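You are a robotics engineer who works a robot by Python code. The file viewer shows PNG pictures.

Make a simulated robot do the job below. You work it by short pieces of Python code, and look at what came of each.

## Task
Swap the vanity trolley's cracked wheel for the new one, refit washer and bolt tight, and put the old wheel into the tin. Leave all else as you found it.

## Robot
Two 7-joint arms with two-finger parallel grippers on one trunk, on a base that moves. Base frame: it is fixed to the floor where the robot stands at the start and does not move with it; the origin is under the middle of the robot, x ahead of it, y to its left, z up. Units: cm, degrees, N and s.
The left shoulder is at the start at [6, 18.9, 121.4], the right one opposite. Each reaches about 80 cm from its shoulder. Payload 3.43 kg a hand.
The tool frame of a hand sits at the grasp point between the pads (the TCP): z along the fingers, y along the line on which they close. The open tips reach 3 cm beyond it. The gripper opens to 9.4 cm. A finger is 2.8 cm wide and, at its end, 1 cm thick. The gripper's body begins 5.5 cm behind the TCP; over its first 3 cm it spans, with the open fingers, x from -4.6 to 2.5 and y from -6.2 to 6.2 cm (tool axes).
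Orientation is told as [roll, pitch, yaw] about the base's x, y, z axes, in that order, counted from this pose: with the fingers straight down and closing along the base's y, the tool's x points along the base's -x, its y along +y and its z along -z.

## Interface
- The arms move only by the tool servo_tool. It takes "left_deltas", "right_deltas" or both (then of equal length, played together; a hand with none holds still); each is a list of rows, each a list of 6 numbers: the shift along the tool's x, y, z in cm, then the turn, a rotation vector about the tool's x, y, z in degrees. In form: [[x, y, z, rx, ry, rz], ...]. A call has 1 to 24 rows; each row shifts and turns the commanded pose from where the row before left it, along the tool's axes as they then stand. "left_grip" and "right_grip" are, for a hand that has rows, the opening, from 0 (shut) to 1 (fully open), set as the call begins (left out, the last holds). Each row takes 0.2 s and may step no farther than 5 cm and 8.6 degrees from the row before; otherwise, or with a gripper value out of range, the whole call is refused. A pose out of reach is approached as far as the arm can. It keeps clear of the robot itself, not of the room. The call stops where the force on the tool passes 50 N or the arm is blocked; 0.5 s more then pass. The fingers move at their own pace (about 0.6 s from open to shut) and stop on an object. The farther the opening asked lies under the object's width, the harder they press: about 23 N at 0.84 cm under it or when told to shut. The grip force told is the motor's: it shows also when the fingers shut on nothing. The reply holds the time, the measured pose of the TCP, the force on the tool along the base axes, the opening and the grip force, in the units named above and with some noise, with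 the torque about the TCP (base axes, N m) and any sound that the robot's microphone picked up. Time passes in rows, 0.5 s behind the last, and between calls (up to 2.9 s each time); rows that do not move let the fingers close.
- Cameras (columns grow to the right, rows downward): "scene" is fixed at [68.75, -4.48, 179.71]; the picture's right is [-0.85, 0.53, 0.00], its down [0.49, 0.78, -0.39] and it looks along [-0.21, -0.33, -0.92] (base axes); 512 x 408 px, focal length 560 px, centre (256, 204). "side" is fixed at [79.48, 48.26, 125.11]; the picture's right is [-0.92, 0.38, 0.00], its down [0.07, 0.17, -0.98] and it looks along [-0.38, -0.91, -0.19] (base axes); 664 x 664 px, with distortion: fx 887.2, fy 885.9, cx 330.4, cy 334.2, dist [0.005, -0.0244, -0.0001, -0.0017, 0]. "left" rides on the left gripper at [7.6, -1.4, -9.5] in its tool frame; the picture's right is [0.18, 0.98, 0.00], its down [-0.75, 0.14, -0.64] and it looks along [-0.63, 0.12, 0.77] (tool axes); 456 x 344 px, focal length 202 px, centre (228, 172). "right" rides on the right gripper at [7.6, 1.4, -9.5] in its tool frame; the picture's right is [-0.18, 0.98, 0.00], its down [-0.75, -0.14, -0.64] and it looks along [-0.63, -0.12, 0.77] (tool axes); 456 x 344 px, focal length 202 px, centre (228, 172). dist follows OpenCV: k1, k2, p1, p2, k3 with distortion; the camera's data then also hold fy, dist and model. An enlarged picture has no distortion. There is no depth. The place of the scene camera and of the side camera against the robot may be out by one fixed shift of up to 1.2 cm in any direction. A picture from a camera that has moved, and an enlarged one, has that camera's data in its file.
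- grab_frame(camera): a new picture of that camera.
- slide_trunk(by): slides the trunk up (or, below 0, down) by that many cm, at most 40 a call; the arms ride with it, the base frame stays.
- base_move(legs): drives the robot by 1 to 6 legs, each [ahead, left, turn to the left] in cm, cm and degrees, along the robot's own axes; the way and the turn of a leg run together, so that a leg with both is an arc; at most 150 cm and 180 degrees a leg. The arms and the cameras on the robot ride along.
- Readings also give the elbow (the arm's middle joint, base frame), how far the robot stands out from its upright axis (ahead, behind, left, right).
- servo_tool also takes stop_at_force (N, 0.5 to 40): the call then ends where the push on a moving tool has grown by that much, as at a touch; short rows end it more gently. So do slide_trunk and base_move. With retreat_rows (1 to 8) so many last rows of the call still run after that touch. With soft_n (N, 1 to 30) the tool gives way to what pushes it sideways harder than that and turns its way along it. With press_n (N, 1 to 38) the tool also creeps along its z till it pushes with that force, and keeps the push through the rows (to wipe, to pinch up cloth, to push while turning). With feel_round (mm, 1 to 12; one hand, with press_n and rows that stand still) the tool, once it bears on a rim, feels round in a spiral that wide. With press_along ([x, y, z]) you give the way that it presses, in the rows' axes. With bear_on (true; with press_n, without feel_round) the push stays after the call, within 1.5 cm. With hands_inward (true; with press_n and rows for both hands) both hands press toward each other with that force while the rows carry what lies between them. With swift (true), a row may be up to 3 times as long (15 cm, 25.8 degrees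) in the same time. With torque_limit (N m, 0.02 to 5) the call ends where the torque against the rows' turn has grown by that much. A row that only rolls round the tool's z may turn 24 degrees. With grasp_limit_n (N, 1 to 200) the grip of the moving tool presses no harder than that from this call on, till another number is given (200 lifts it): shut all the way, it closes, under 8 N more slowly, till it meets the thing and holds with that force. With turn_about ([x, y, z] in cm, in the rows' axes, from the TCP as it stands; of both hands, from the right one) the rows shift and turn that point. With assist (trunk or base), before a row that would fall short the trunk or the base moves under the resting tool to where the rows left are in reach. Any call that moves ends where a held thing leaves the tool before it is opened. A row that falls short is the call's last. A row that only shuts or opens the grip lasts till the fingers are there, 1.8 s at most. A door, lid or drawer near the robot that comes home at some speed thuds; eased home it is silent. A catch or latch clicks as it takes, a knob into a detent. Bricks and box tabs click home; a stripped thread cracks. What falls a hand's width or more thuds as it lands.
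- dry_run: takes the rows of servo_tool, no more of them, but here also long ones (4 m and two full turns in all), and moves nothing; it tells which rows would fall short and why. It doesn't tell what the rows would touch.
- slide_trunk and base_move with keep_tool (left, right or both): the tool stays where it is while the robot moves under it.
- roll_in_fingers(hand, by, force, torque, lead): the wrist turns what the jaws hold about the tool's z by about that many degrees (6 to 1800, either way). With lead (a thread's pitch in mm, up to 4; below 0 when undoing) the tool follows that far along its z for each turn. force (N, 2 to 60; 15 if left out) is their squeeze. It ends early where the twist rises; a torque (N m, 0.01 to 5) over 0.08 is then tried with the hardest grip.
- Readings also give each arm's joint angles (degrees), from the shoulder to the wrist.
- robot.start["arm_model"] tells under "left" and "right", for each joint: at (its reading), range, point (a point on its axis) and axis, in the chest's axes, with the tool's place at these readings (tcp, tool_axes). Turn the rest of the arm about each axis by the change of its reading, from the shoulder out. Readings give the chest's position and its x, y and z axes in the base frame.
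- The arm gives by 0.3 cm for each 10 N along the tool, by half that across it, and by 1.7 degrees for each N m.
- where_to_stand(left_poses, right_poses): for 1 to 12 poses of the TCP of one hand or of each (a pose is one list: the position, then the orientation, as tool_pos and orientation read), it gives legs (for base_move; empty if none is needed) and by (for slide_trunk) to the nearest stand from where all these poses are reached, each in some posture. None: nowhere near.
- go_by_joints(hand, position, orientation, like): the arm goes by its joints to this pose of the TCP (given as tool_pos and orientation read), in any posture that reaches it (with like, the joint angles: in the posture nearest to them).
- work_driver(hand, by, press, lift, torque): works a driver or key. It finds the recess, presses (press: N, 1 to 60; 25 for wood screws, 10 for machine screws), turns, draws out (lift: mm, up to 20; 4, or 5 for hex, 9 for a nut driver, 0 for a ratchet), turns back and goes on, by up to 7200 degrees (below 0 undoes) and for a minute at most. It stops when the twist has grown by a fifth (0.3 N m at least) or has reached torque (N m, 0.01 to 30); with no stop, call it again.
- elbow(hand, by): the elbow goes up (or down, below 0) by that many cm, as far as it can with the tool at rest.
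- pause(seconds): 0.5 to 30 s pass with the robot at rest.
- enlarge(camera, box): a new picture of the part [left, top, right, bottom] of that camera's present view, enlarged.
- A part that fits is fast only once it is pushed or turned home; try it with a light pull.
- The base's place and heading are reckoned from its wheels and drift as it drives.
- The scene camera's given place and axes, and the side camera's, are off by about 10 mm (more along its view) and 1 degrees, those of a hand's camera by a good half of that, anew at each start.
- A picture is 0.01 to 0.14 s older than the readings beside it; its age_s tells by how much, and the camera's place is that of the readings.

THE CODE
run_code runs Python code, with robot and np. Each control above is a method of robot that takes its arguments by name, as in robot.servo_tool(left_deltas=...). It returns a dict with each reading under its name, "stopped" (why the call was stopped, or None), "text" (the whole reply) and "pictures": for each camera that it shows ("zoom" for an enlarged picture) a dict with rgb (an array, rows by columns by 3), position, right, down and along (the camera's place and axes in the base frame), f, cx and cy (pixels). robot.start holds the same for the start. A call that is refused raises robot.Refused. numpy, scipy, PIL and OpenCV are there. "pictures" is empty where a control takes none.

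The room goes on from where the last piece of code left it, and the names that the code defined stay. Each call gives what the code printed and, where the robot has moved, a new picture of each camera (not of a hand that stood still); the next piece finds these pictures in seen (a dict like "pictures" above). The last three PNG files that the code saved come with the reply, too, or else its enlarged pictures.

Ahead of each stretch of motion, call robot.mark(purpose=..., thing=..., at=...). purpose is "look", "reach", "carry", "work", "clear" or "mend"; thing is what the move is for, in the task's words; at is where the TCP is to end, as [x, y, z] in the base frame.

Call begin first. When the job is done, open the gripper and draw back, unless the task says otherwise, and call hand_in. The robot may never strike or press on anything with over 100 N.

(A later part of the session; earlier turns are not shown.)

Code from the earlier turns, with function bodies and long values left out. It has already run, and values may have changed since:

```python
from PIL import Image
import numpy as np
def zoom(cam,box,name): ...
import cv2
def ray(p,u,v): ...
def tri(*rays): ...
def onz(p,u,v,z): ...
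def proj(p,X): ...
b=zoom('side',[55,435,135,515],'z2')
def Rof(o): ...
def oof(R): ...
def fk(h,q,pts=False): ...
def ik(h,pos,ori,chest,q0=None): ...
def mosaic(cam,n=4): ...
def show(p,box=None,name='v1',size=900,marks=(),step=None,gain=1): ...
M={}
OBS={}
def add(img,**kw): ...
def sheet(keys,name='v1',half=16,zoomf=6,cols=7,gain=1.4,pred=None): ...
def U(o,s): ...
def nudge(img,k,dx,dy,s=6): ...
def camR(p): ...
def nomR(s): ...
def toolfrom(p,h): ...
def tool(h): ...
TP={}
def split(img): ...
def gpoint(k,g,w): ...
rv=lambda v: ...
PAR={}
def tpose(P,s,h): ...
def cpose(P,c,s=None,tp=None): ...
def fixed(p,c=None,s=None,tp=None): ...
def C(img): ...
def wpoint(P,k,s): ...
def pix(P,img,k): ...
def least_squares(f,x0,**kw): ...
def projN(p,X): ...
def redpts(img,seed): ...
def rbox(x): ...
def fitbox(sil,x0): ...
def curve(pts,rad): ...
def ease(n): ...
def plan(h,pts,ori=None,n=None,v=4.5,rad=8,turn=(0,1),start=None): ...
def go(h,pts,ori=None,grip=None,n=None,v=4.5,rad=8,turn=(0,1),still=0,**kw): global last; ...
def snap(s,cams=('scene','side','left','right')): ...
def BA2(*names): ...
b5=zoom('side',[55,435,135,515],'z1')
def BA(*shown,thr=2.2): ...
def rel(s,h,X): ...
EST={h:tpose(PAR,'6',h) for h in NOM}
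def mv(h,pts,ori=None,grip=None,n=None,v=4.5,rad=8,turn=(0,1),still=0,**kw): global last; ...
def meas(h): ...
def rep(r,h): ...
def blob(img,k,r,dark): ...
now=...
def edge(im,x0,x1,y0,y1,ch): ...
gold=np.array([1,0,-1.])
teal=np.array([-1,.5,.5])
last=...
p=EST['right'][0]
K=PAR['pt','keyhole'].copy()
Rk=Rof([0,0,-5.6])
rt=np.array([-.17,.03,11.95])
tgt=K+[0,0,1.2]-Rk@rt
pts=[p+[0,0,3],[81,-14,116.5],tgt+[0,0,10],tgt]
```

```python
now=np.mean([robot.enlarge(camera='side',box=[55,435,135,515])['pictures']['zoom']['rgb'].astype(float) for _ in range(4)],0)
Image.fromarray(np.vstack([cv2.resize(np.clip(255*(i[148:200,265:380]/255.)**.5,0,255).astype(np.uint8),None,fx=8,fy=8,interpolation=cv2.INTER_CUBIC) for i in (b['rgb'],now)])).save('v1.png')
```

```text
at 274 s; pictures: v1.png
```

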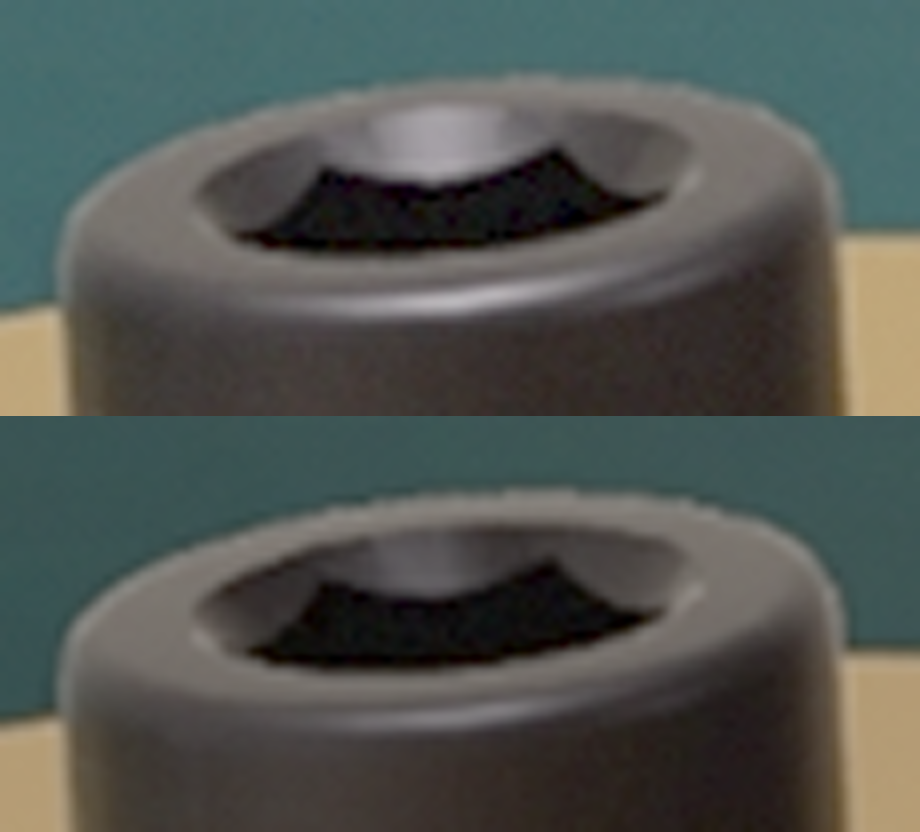

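```python
robot.mark(purpose='carry',thing='hex key back to its block',at=[85.15,-13.08,88.3])
mv('right',pts,Rk,rad=6,turn=(0,.85))
snap('26',('right','left'));TP['26','right']=meas('right');TP['26','left']=meas('left')
show(M['right26'],[450,50,1150,550],name='v1',size=1400,gain=1.4,marks=[pix(PAR,'right26',k) for k in ('hole','blkNL','blkNR','blkFL','blkFR','pflow')])
u=pix(PAR,'left26','keyhole');print(u)
show(M['left26'],[u[0]-150,u[1]-100,u[0]+250,u[1]+200],name='v2',size=1200,gain=1.4,marks=[pix(PAR,'left26',k) for k in ('hole','blkNL','blkNR','blkFL','blkFR','pflow')])
```

```text
right t 278.1 cam [ 85.56 -12.84  92.48] [-0.19  0.24 -5.81] read [85.54, -12.78, 92.46] [-0.1, 0.4, -5.7] F [0.7, 0.5, -0.2] T [-0.01, -0.03, -0.02] w 1.58 g 23.3 stopped None
v1 origin 450 50 scale 2.0
[1410.72  547.04]
v2 origin 1260 447 scale 3.0
at 278 s; pictures: scene, right, side, v1.png, v2.png
```

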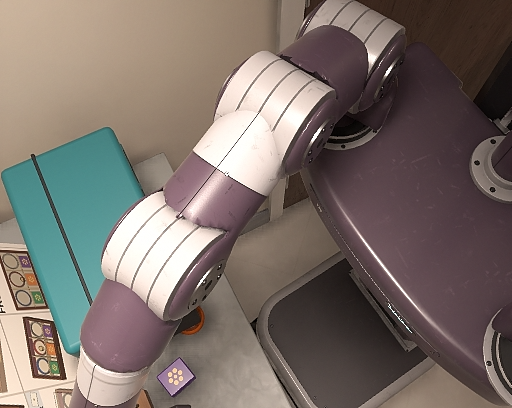

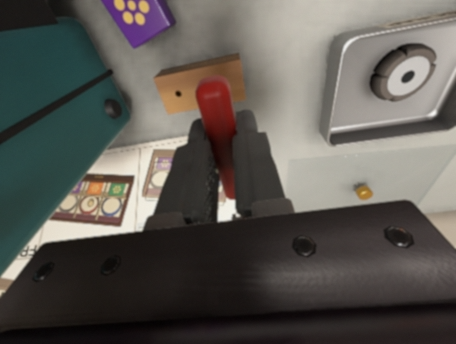

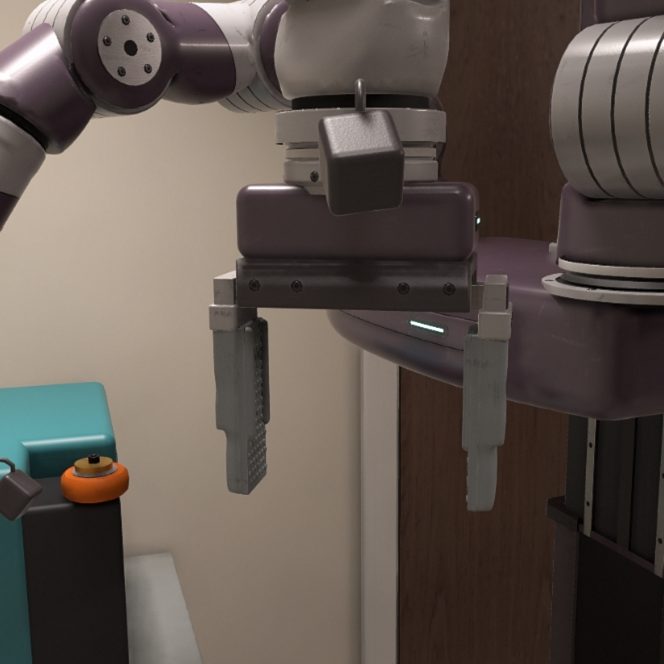

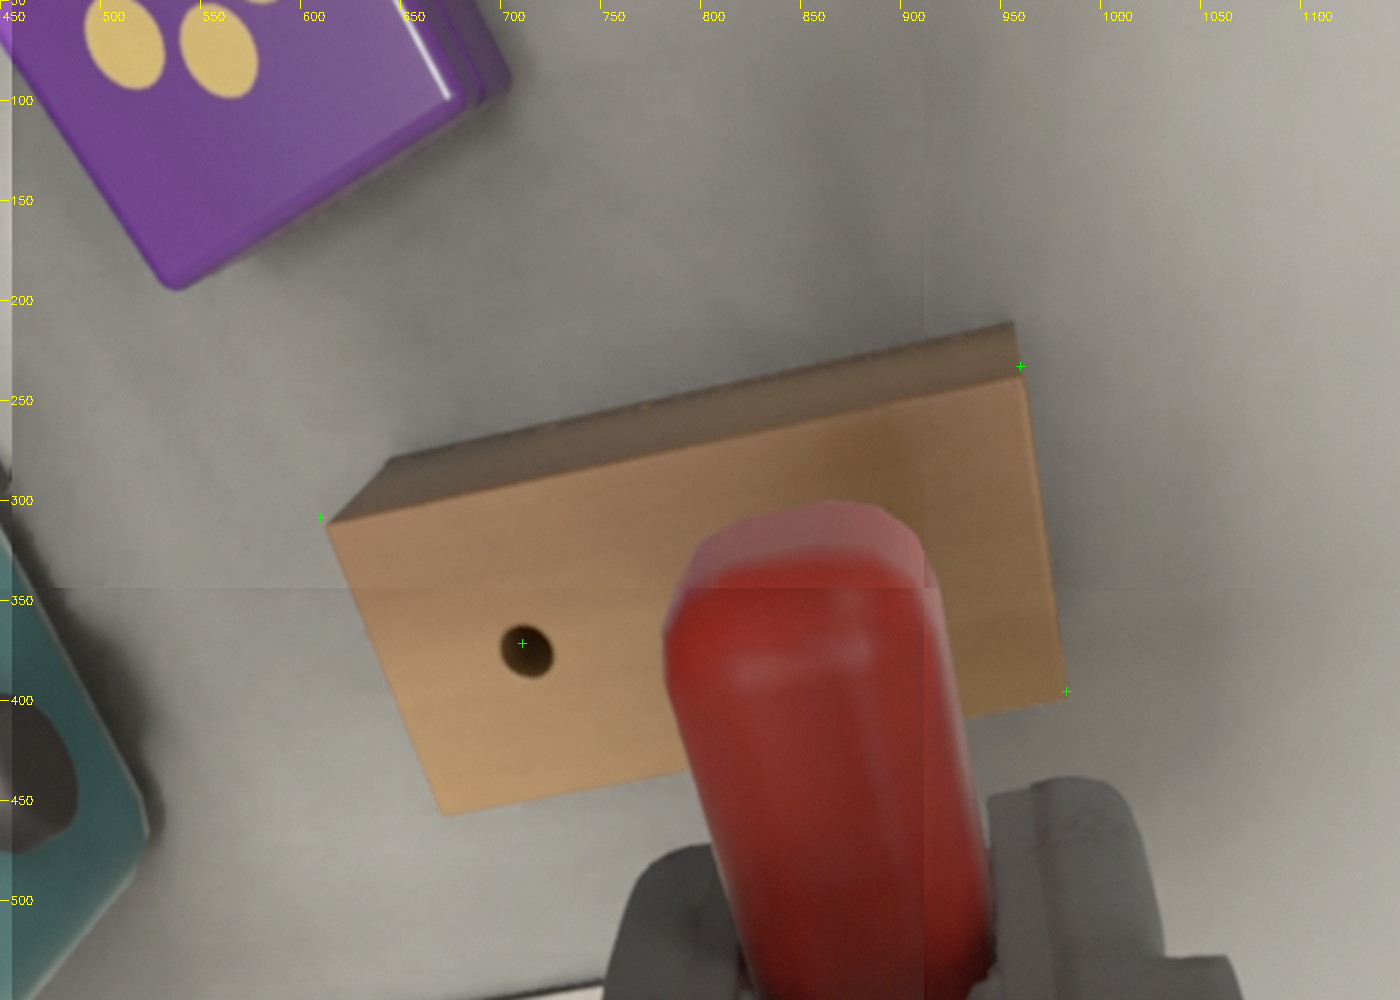

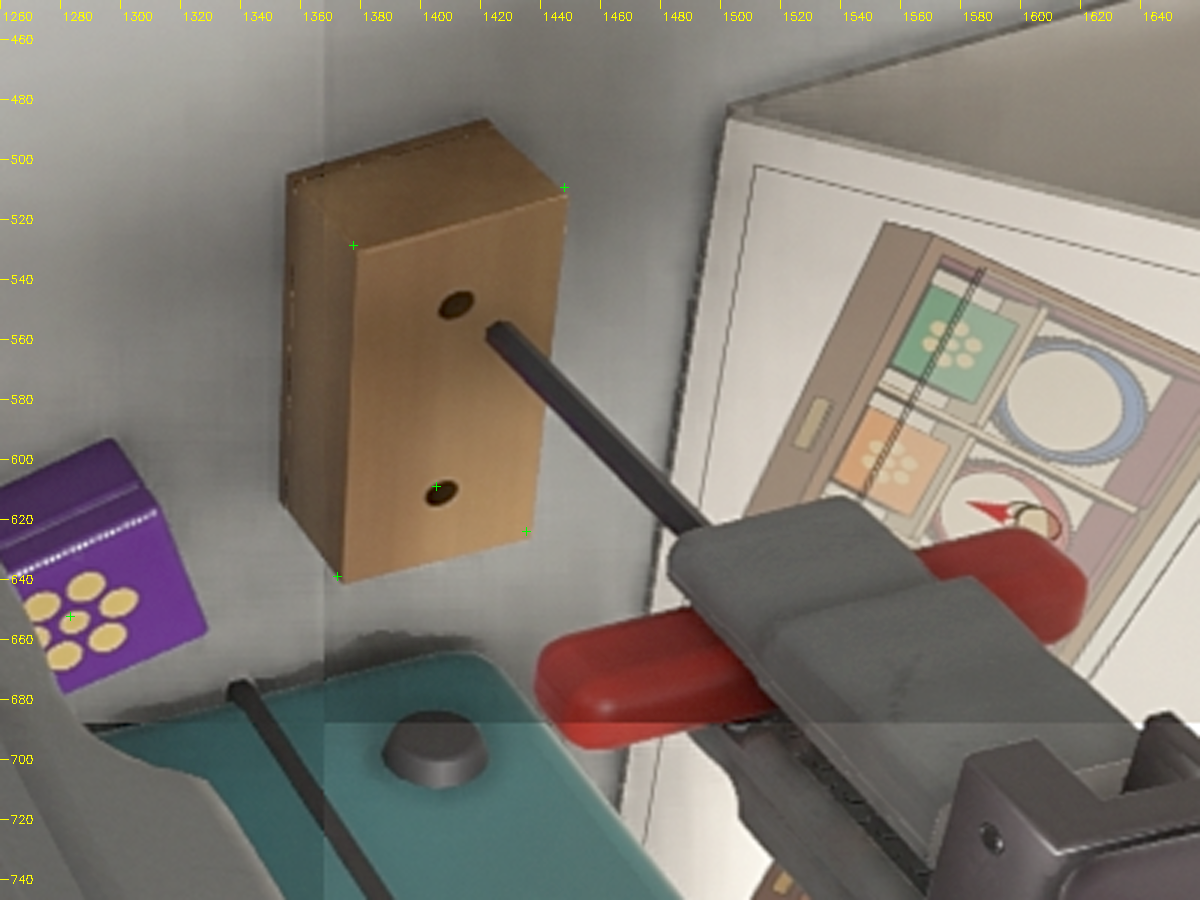

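```python
t=U((450,50),2);add('right26',hole=t(527,651.5),blkNR=t(325,526),blkNL=t(1025,376),blkFL=t(1067,699),blkFR=t(443,817))
for k in ('pg5','pflow'): OBS['right26',k]=pix(PAR,'right26',k)+[2,3]
blob('right26','pg5',7,False);OBS.pop(('right26','pflow'))
t=U((1260,447),3);add('left26',hole=t(441.5,492.5),keyhole=t(456.5,305),blkNL=t(359,251),blkFL=t(569,194),blkNR=t(342,584),blkFR=t(530,539),pflow=t(74,621.5),r_tip=t(497,330))
OBS['left26','oflow']=pix(PAR,'left26','oflow')+[1.5,2];blob('left26','oflow',12,False)
add('side23',r_tip=(358.3,1766));add('scene23',r_tip=(671.4,1153.8))
sheet([k for k in OBS if k[0][-2:]=='26'],'v1',half=16,zoomf=6)
BA('keyhole','r_tip')
EST['right']=tpose(PAR,'26','right');K=PAR['pt','keyhole'].copy();rel('26','right',K)
print('tip-hole',wpoint(PAR,'r_tip','26')-K, 'grip pose',tpose(PAR,'3','right')[0],wpoint(PAR,'r_tip','3'))
```

```text
cost 60.6 n 270
keyhole [ 85.35 -13.06  79.33]
r_tip [-0.17 -0.01 11.91]
  res right1 R_pad_mp [-0.84 -3.89]
  res right0 tcorner [-4.45  0.6 ]
  res right6 bolt2 [0.33 2.67]
true tool [ 85.44 -12.82  92.52] [-0.15  0.32 -5.77] target-tool (base) [ -0.09  -0.24 -13.19] (tool) [-0.01 -0.22 13.19]
tip-hole [0.19 0.19 1.28] grip pose [ 85.12 -13.03  88.29] [ 85.29 -13.08  76.38]
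at 278 s; pictures: v1.png
```

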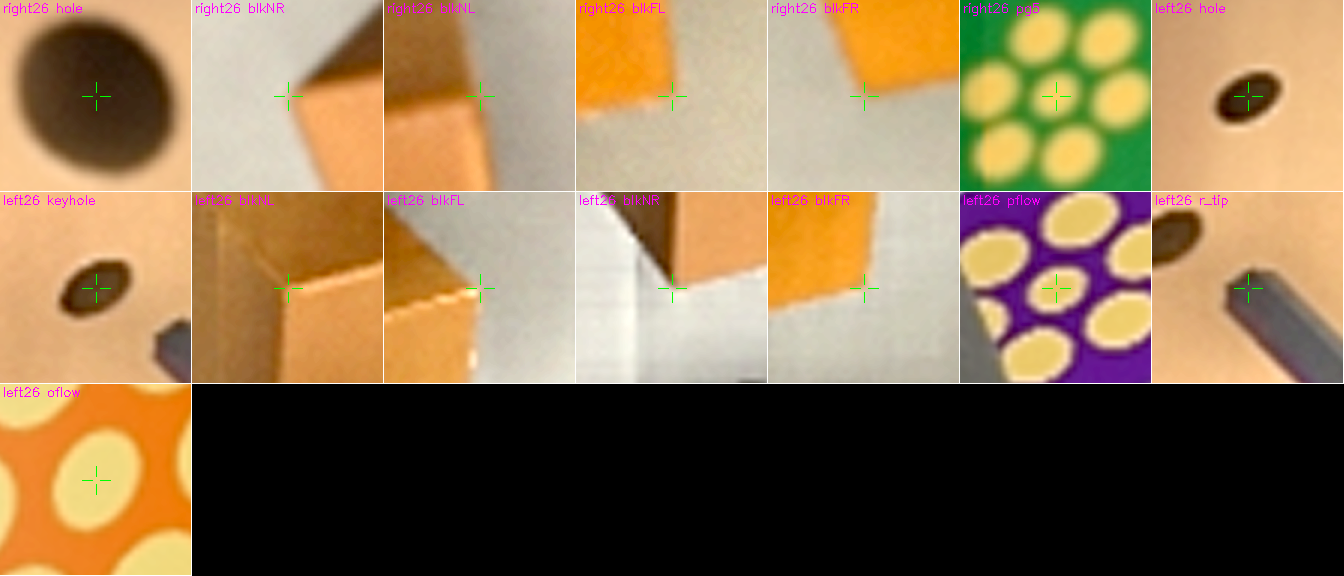

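```python
p=EST['right'][0]
mv('right',[p+[-.11,-.13,-1.05]],n=2)
snap('27',('right','left'));TP['27','right']=meas('right');TP['27','left']=tpose(PAR,'26','left')
show(M['right27'],[450,50,1150,550],name='v1',size=1400,gain=1.4,marks=[pix(PAR,'right27',k) for k in ('hole','blkNL','blkNR','blkFL','blkFR','pflow')])
show(M['left27'],[1370,500,1470,600],name='v2',size=900,gain=1.4)
```

```text
right t 278.9 cam [ 85.41 -13.    91.52] [-0.16  0.21 -5.85] read [85.28, -13.13, 91.51] [-0.1, 0.4, -5.7] F [-0.4, -0.1, 0.3] T [-0.02, -0.03, 0.01] w 1.58 g 23.1 stopped None
v1 origin 450 50 scale 2.0
v2 origin 1370 500 scale 9.0
at 279 s; pictures: scene, right, side, v1.png, v2.png
```

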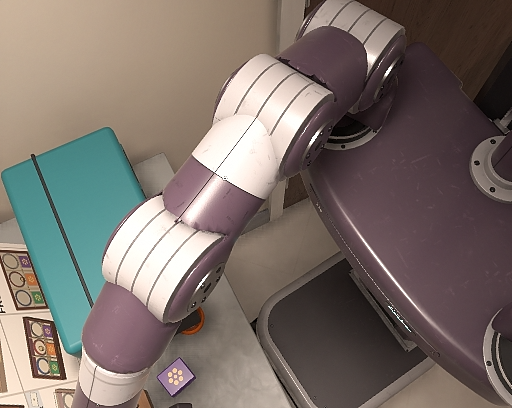

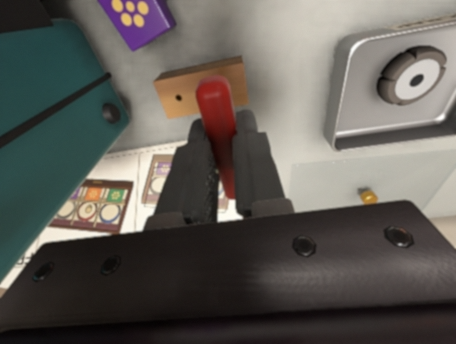

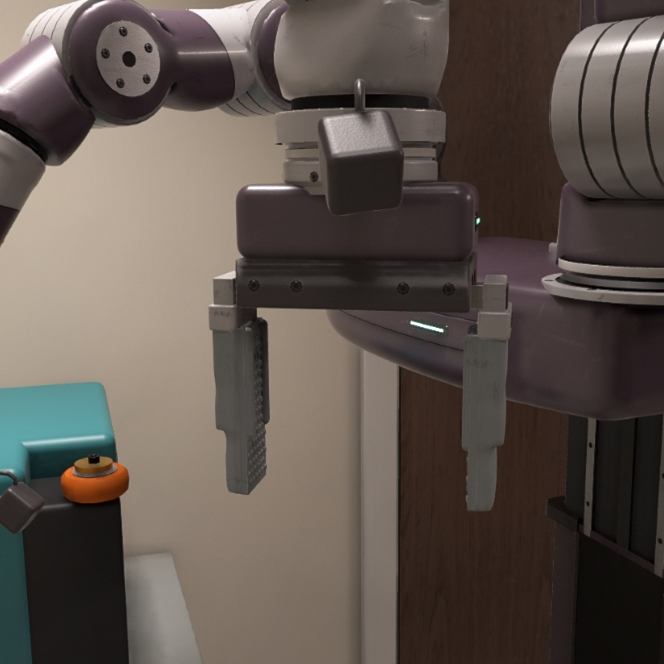

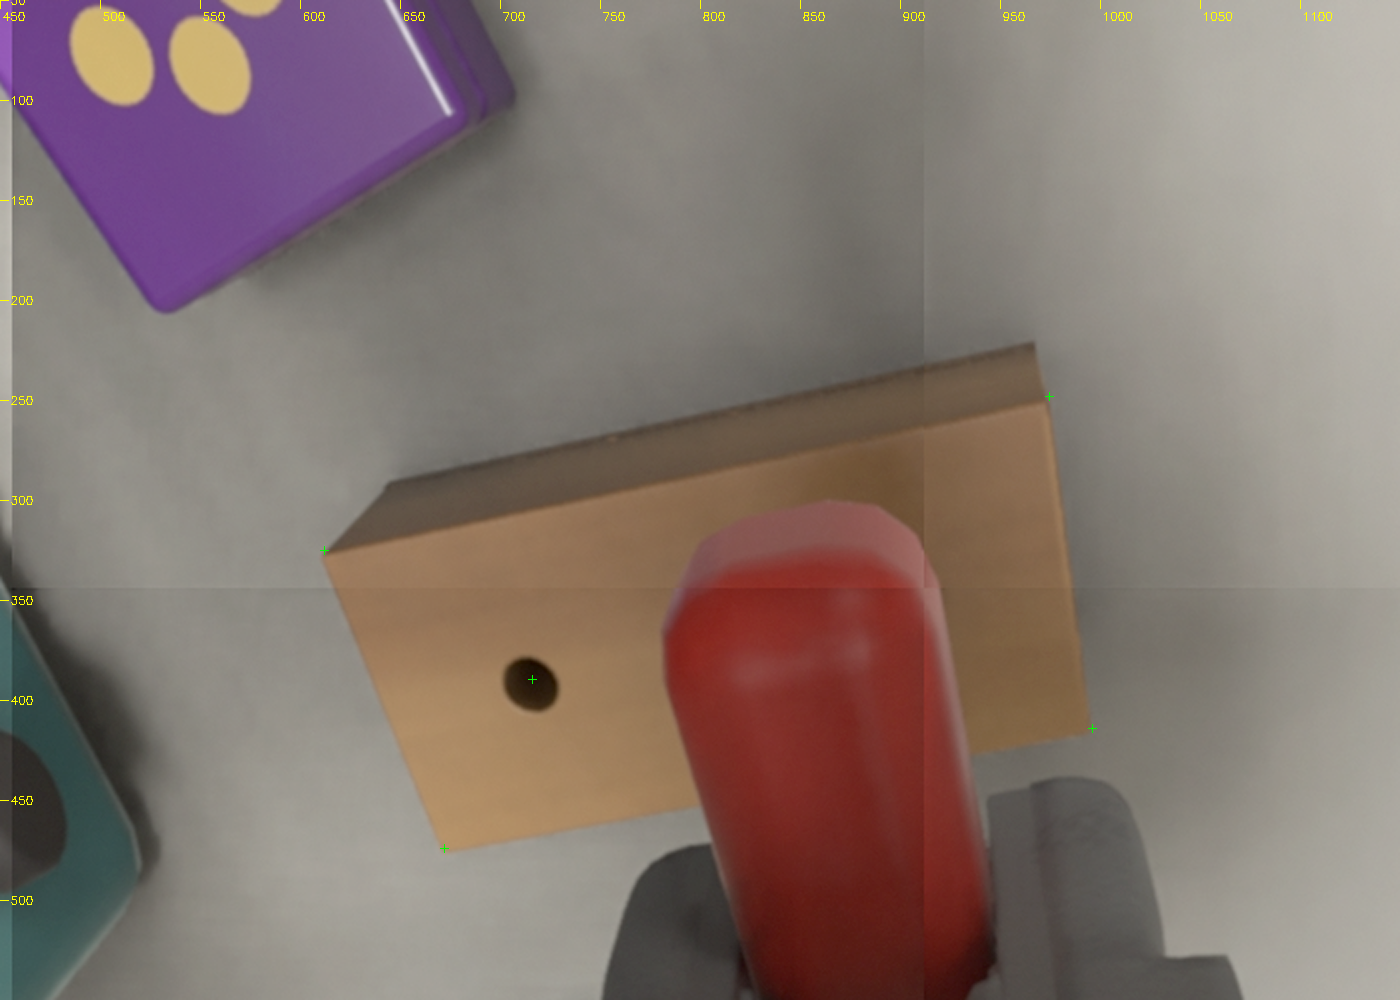

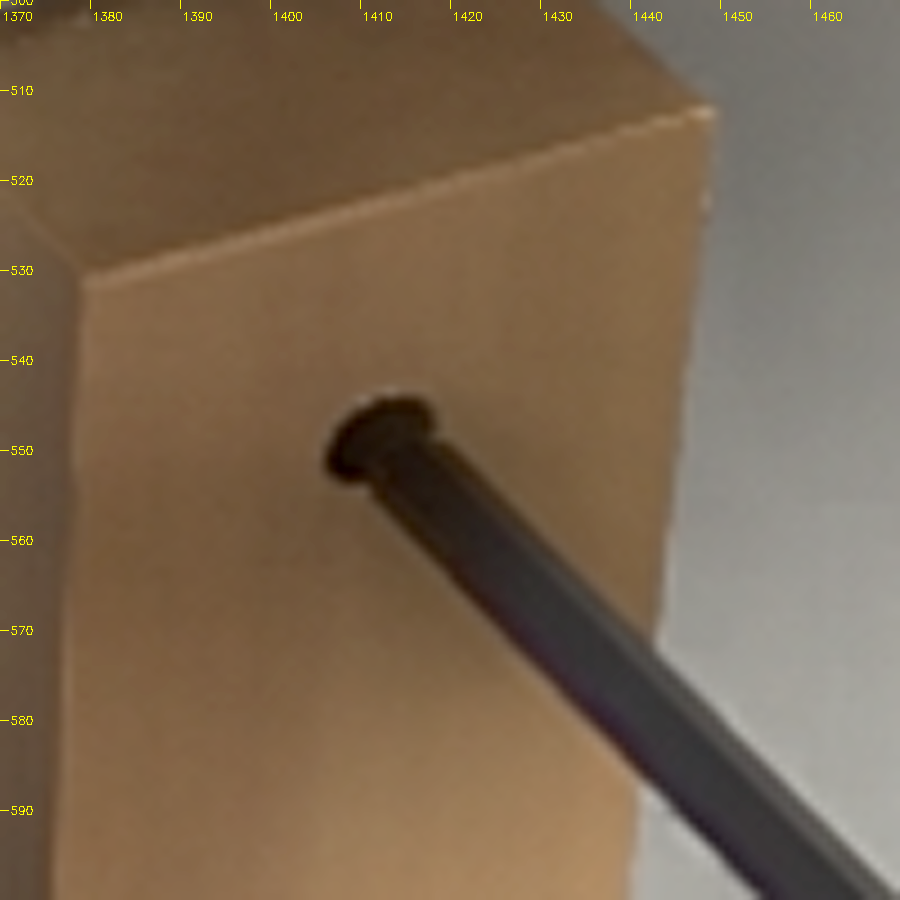

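```python
t=U((450,50),2);add('right27',hole=t(531,684.5),blkNR=t(322,556),blkNL=t(1048,401),blkFL=t(1091,733),blkFR=t(446,853))
BA('keyhole')
EST['right']=tpose(PAR,'27','right');K=PAR['pt','keyhole'].copy();d=wpoint(PAR,'r_tip','27')-K;print('tip-hole',d)
assert np.linalg.norm(d[:2])<.12
p=EST['right'][0]
mv('right',[[p[0],p[1],88.15]],v=.45,stop_at_force=5)
z=zoom('left',[320,110,420,185],'z1')
```

```text
cost 61.5 n 275
keyhole [ 85.35 -13.06  79.33]
  res right1 R_pad_mp [-0.84 -3.87]
  res right0 tcorner [-4.45  0.61]
  res right6 bolt2 [0.33 2.68]
tip-hole [ 0.07 -0.02  0.25]
right t 281.2 cam [ 85.19 -12.93  88.17] [-0.1   0.22 -5.76] read [85.24, -13.06, 88.13] [-0.1, 0.3, -5.8] F [-0.2, -2.7, 2.0] T [-0.1, 0.05, -0.02] w 1.58 g 22.5 stopped None
at 281 s; pictures: scene, right, side, z1.png
```

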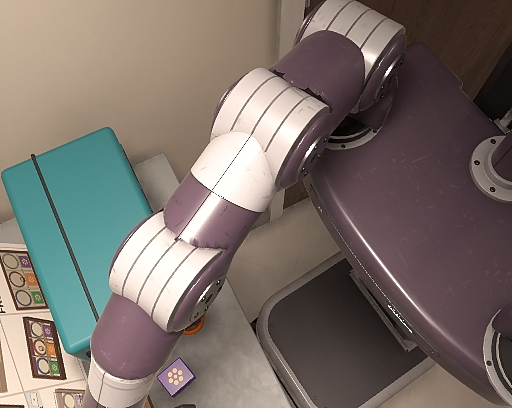

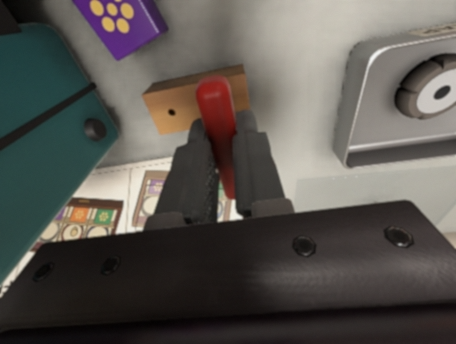

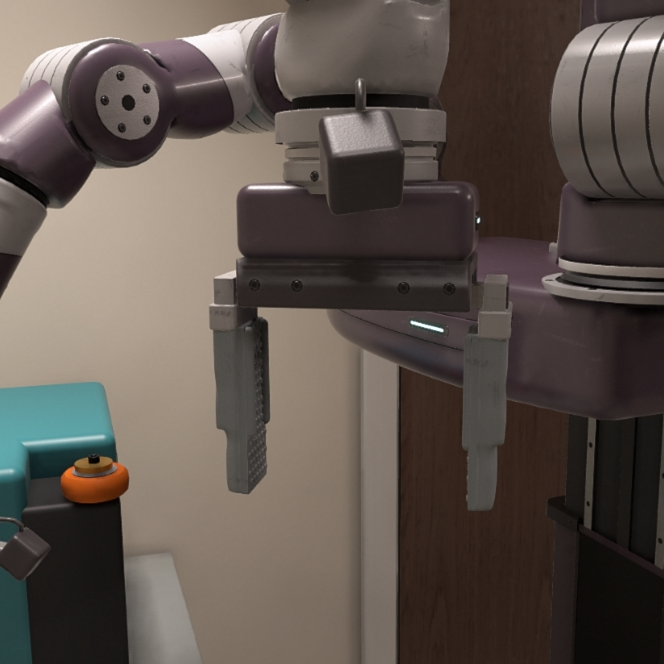

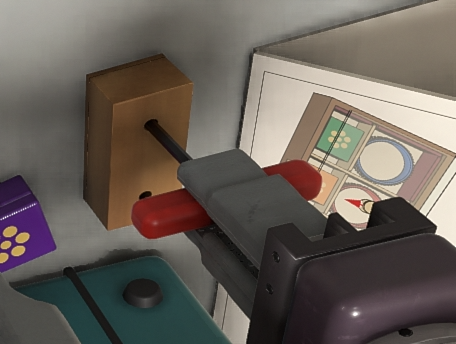

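```python
robot.mark(purpose='clear',thing='hex key',at=[70,-13,118])
last=robot.servo_tool(right_deltas=[[0]*6],right_grip=0.5);rep(last,'right')
EST['right']=meas('right');p=EST['right'][0]
mv('right',[p+[0,0,18],[70,-13,118]],grip=1,rad=9)
snap('28',('right','left'))
show(M['right28'],[300,0,1824,900],name='v1',size=1400,gain=1.3)
z=zoom('side',[40,410,160,530],'z2');z=zoom('left',[280,0,456,200],'z3')
```

```text
right t 281.7 cam [ 85.22 -12.98  87.95] [-0.07  0.22 -5.8 ] read [85.21, -12.88, 88.08] [-0.2, 0.3, -5.8] F [-0.3, 0.2, -0.4] T [-0.03, -0.01, -0.01] w 4.7 g 0.1 stopped None
    {'left_mean force': [0.35, 0.01, 0.32], 'right_mean force': [0.0, -0.53, 0.09]}
right t 284.4 cam [ 69.98 -13.01 118.14] [-0.16  0.13 -5.81] read [70.03, -13.08, 118.05] [-0.1, 0.1, -5.8] F [-0.2, 0.2, 0.9] T [-0.02, -0.04, 0.0] w 9.41 g 0.1 stopped None
v1 origin 300 0 scale 0.9186
at 284 s; pictures: scene, right, side, v1.png, z2.png, z3.png
```

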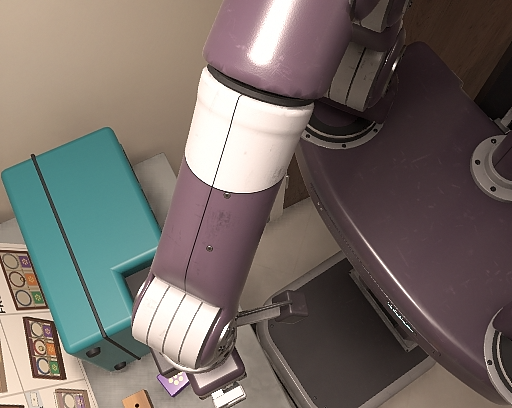

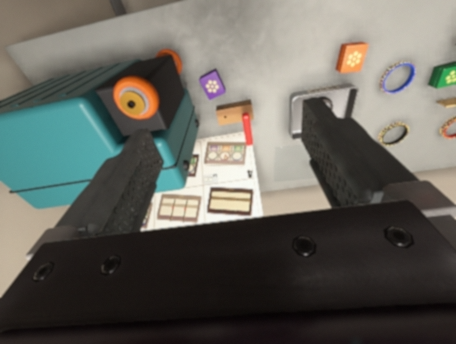

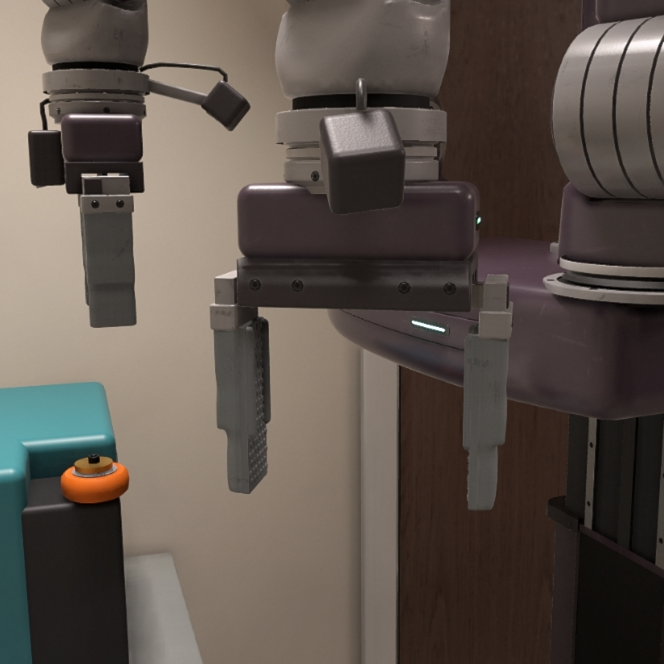

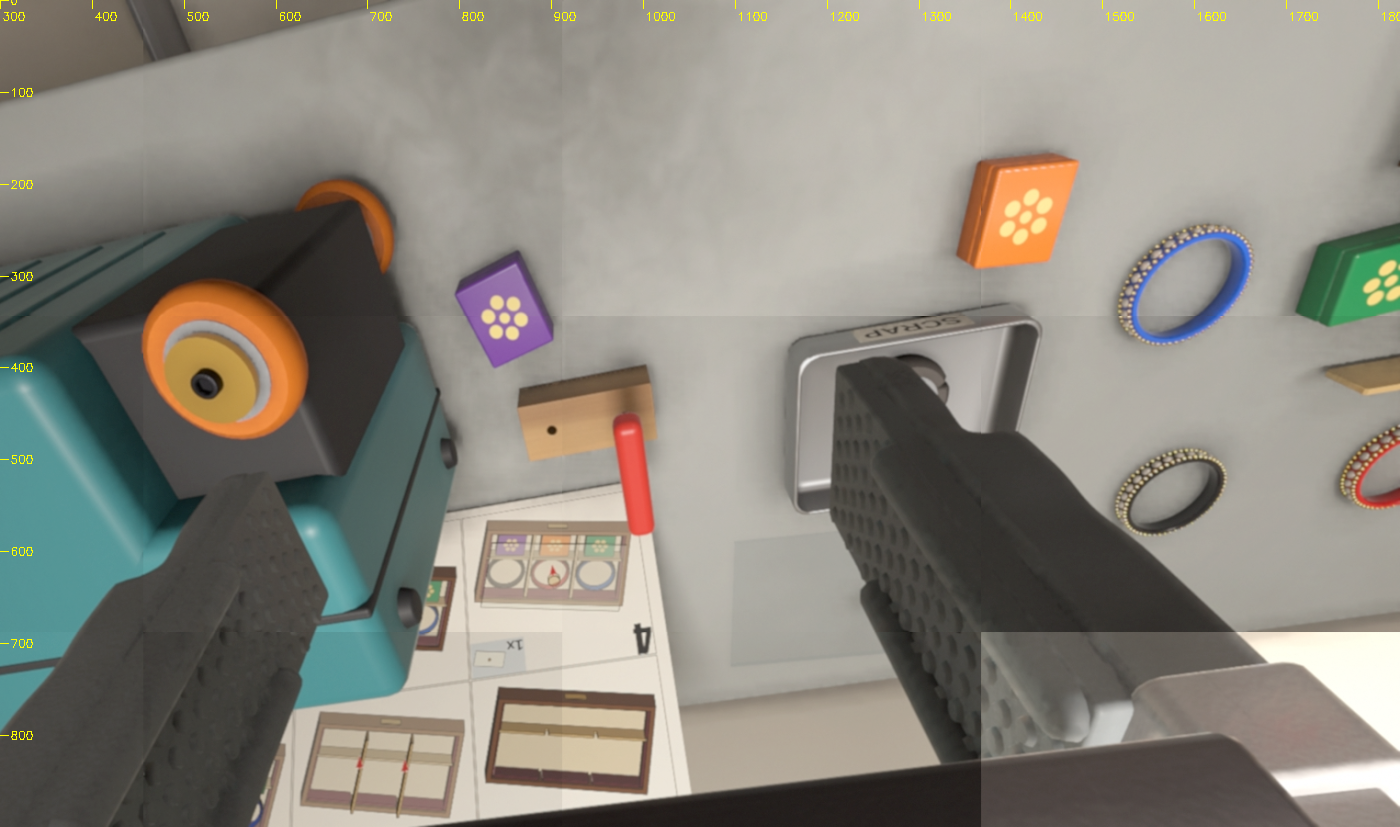

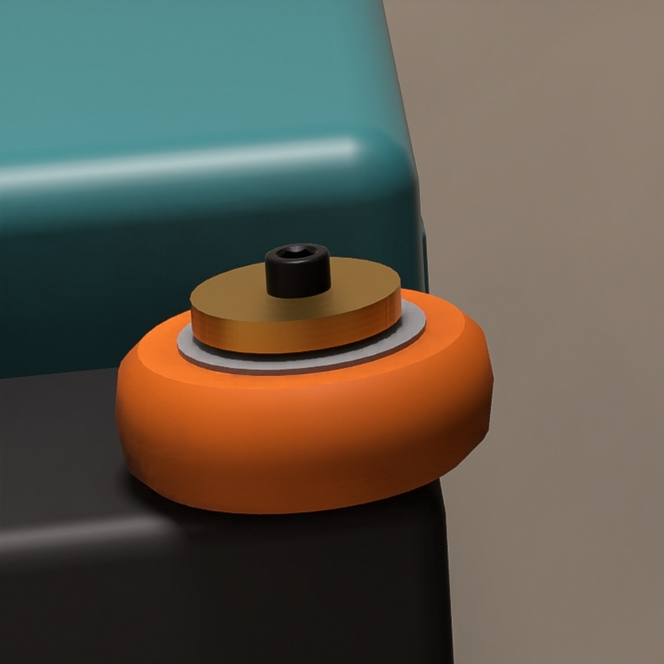

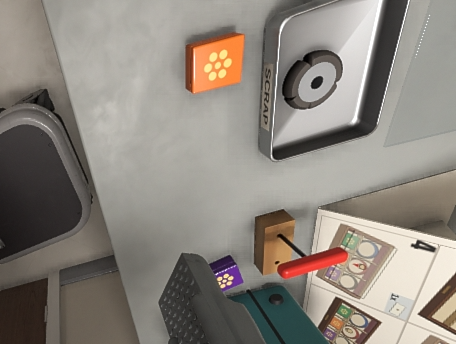

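Request:
hand_in()

```text
Handed in.
```

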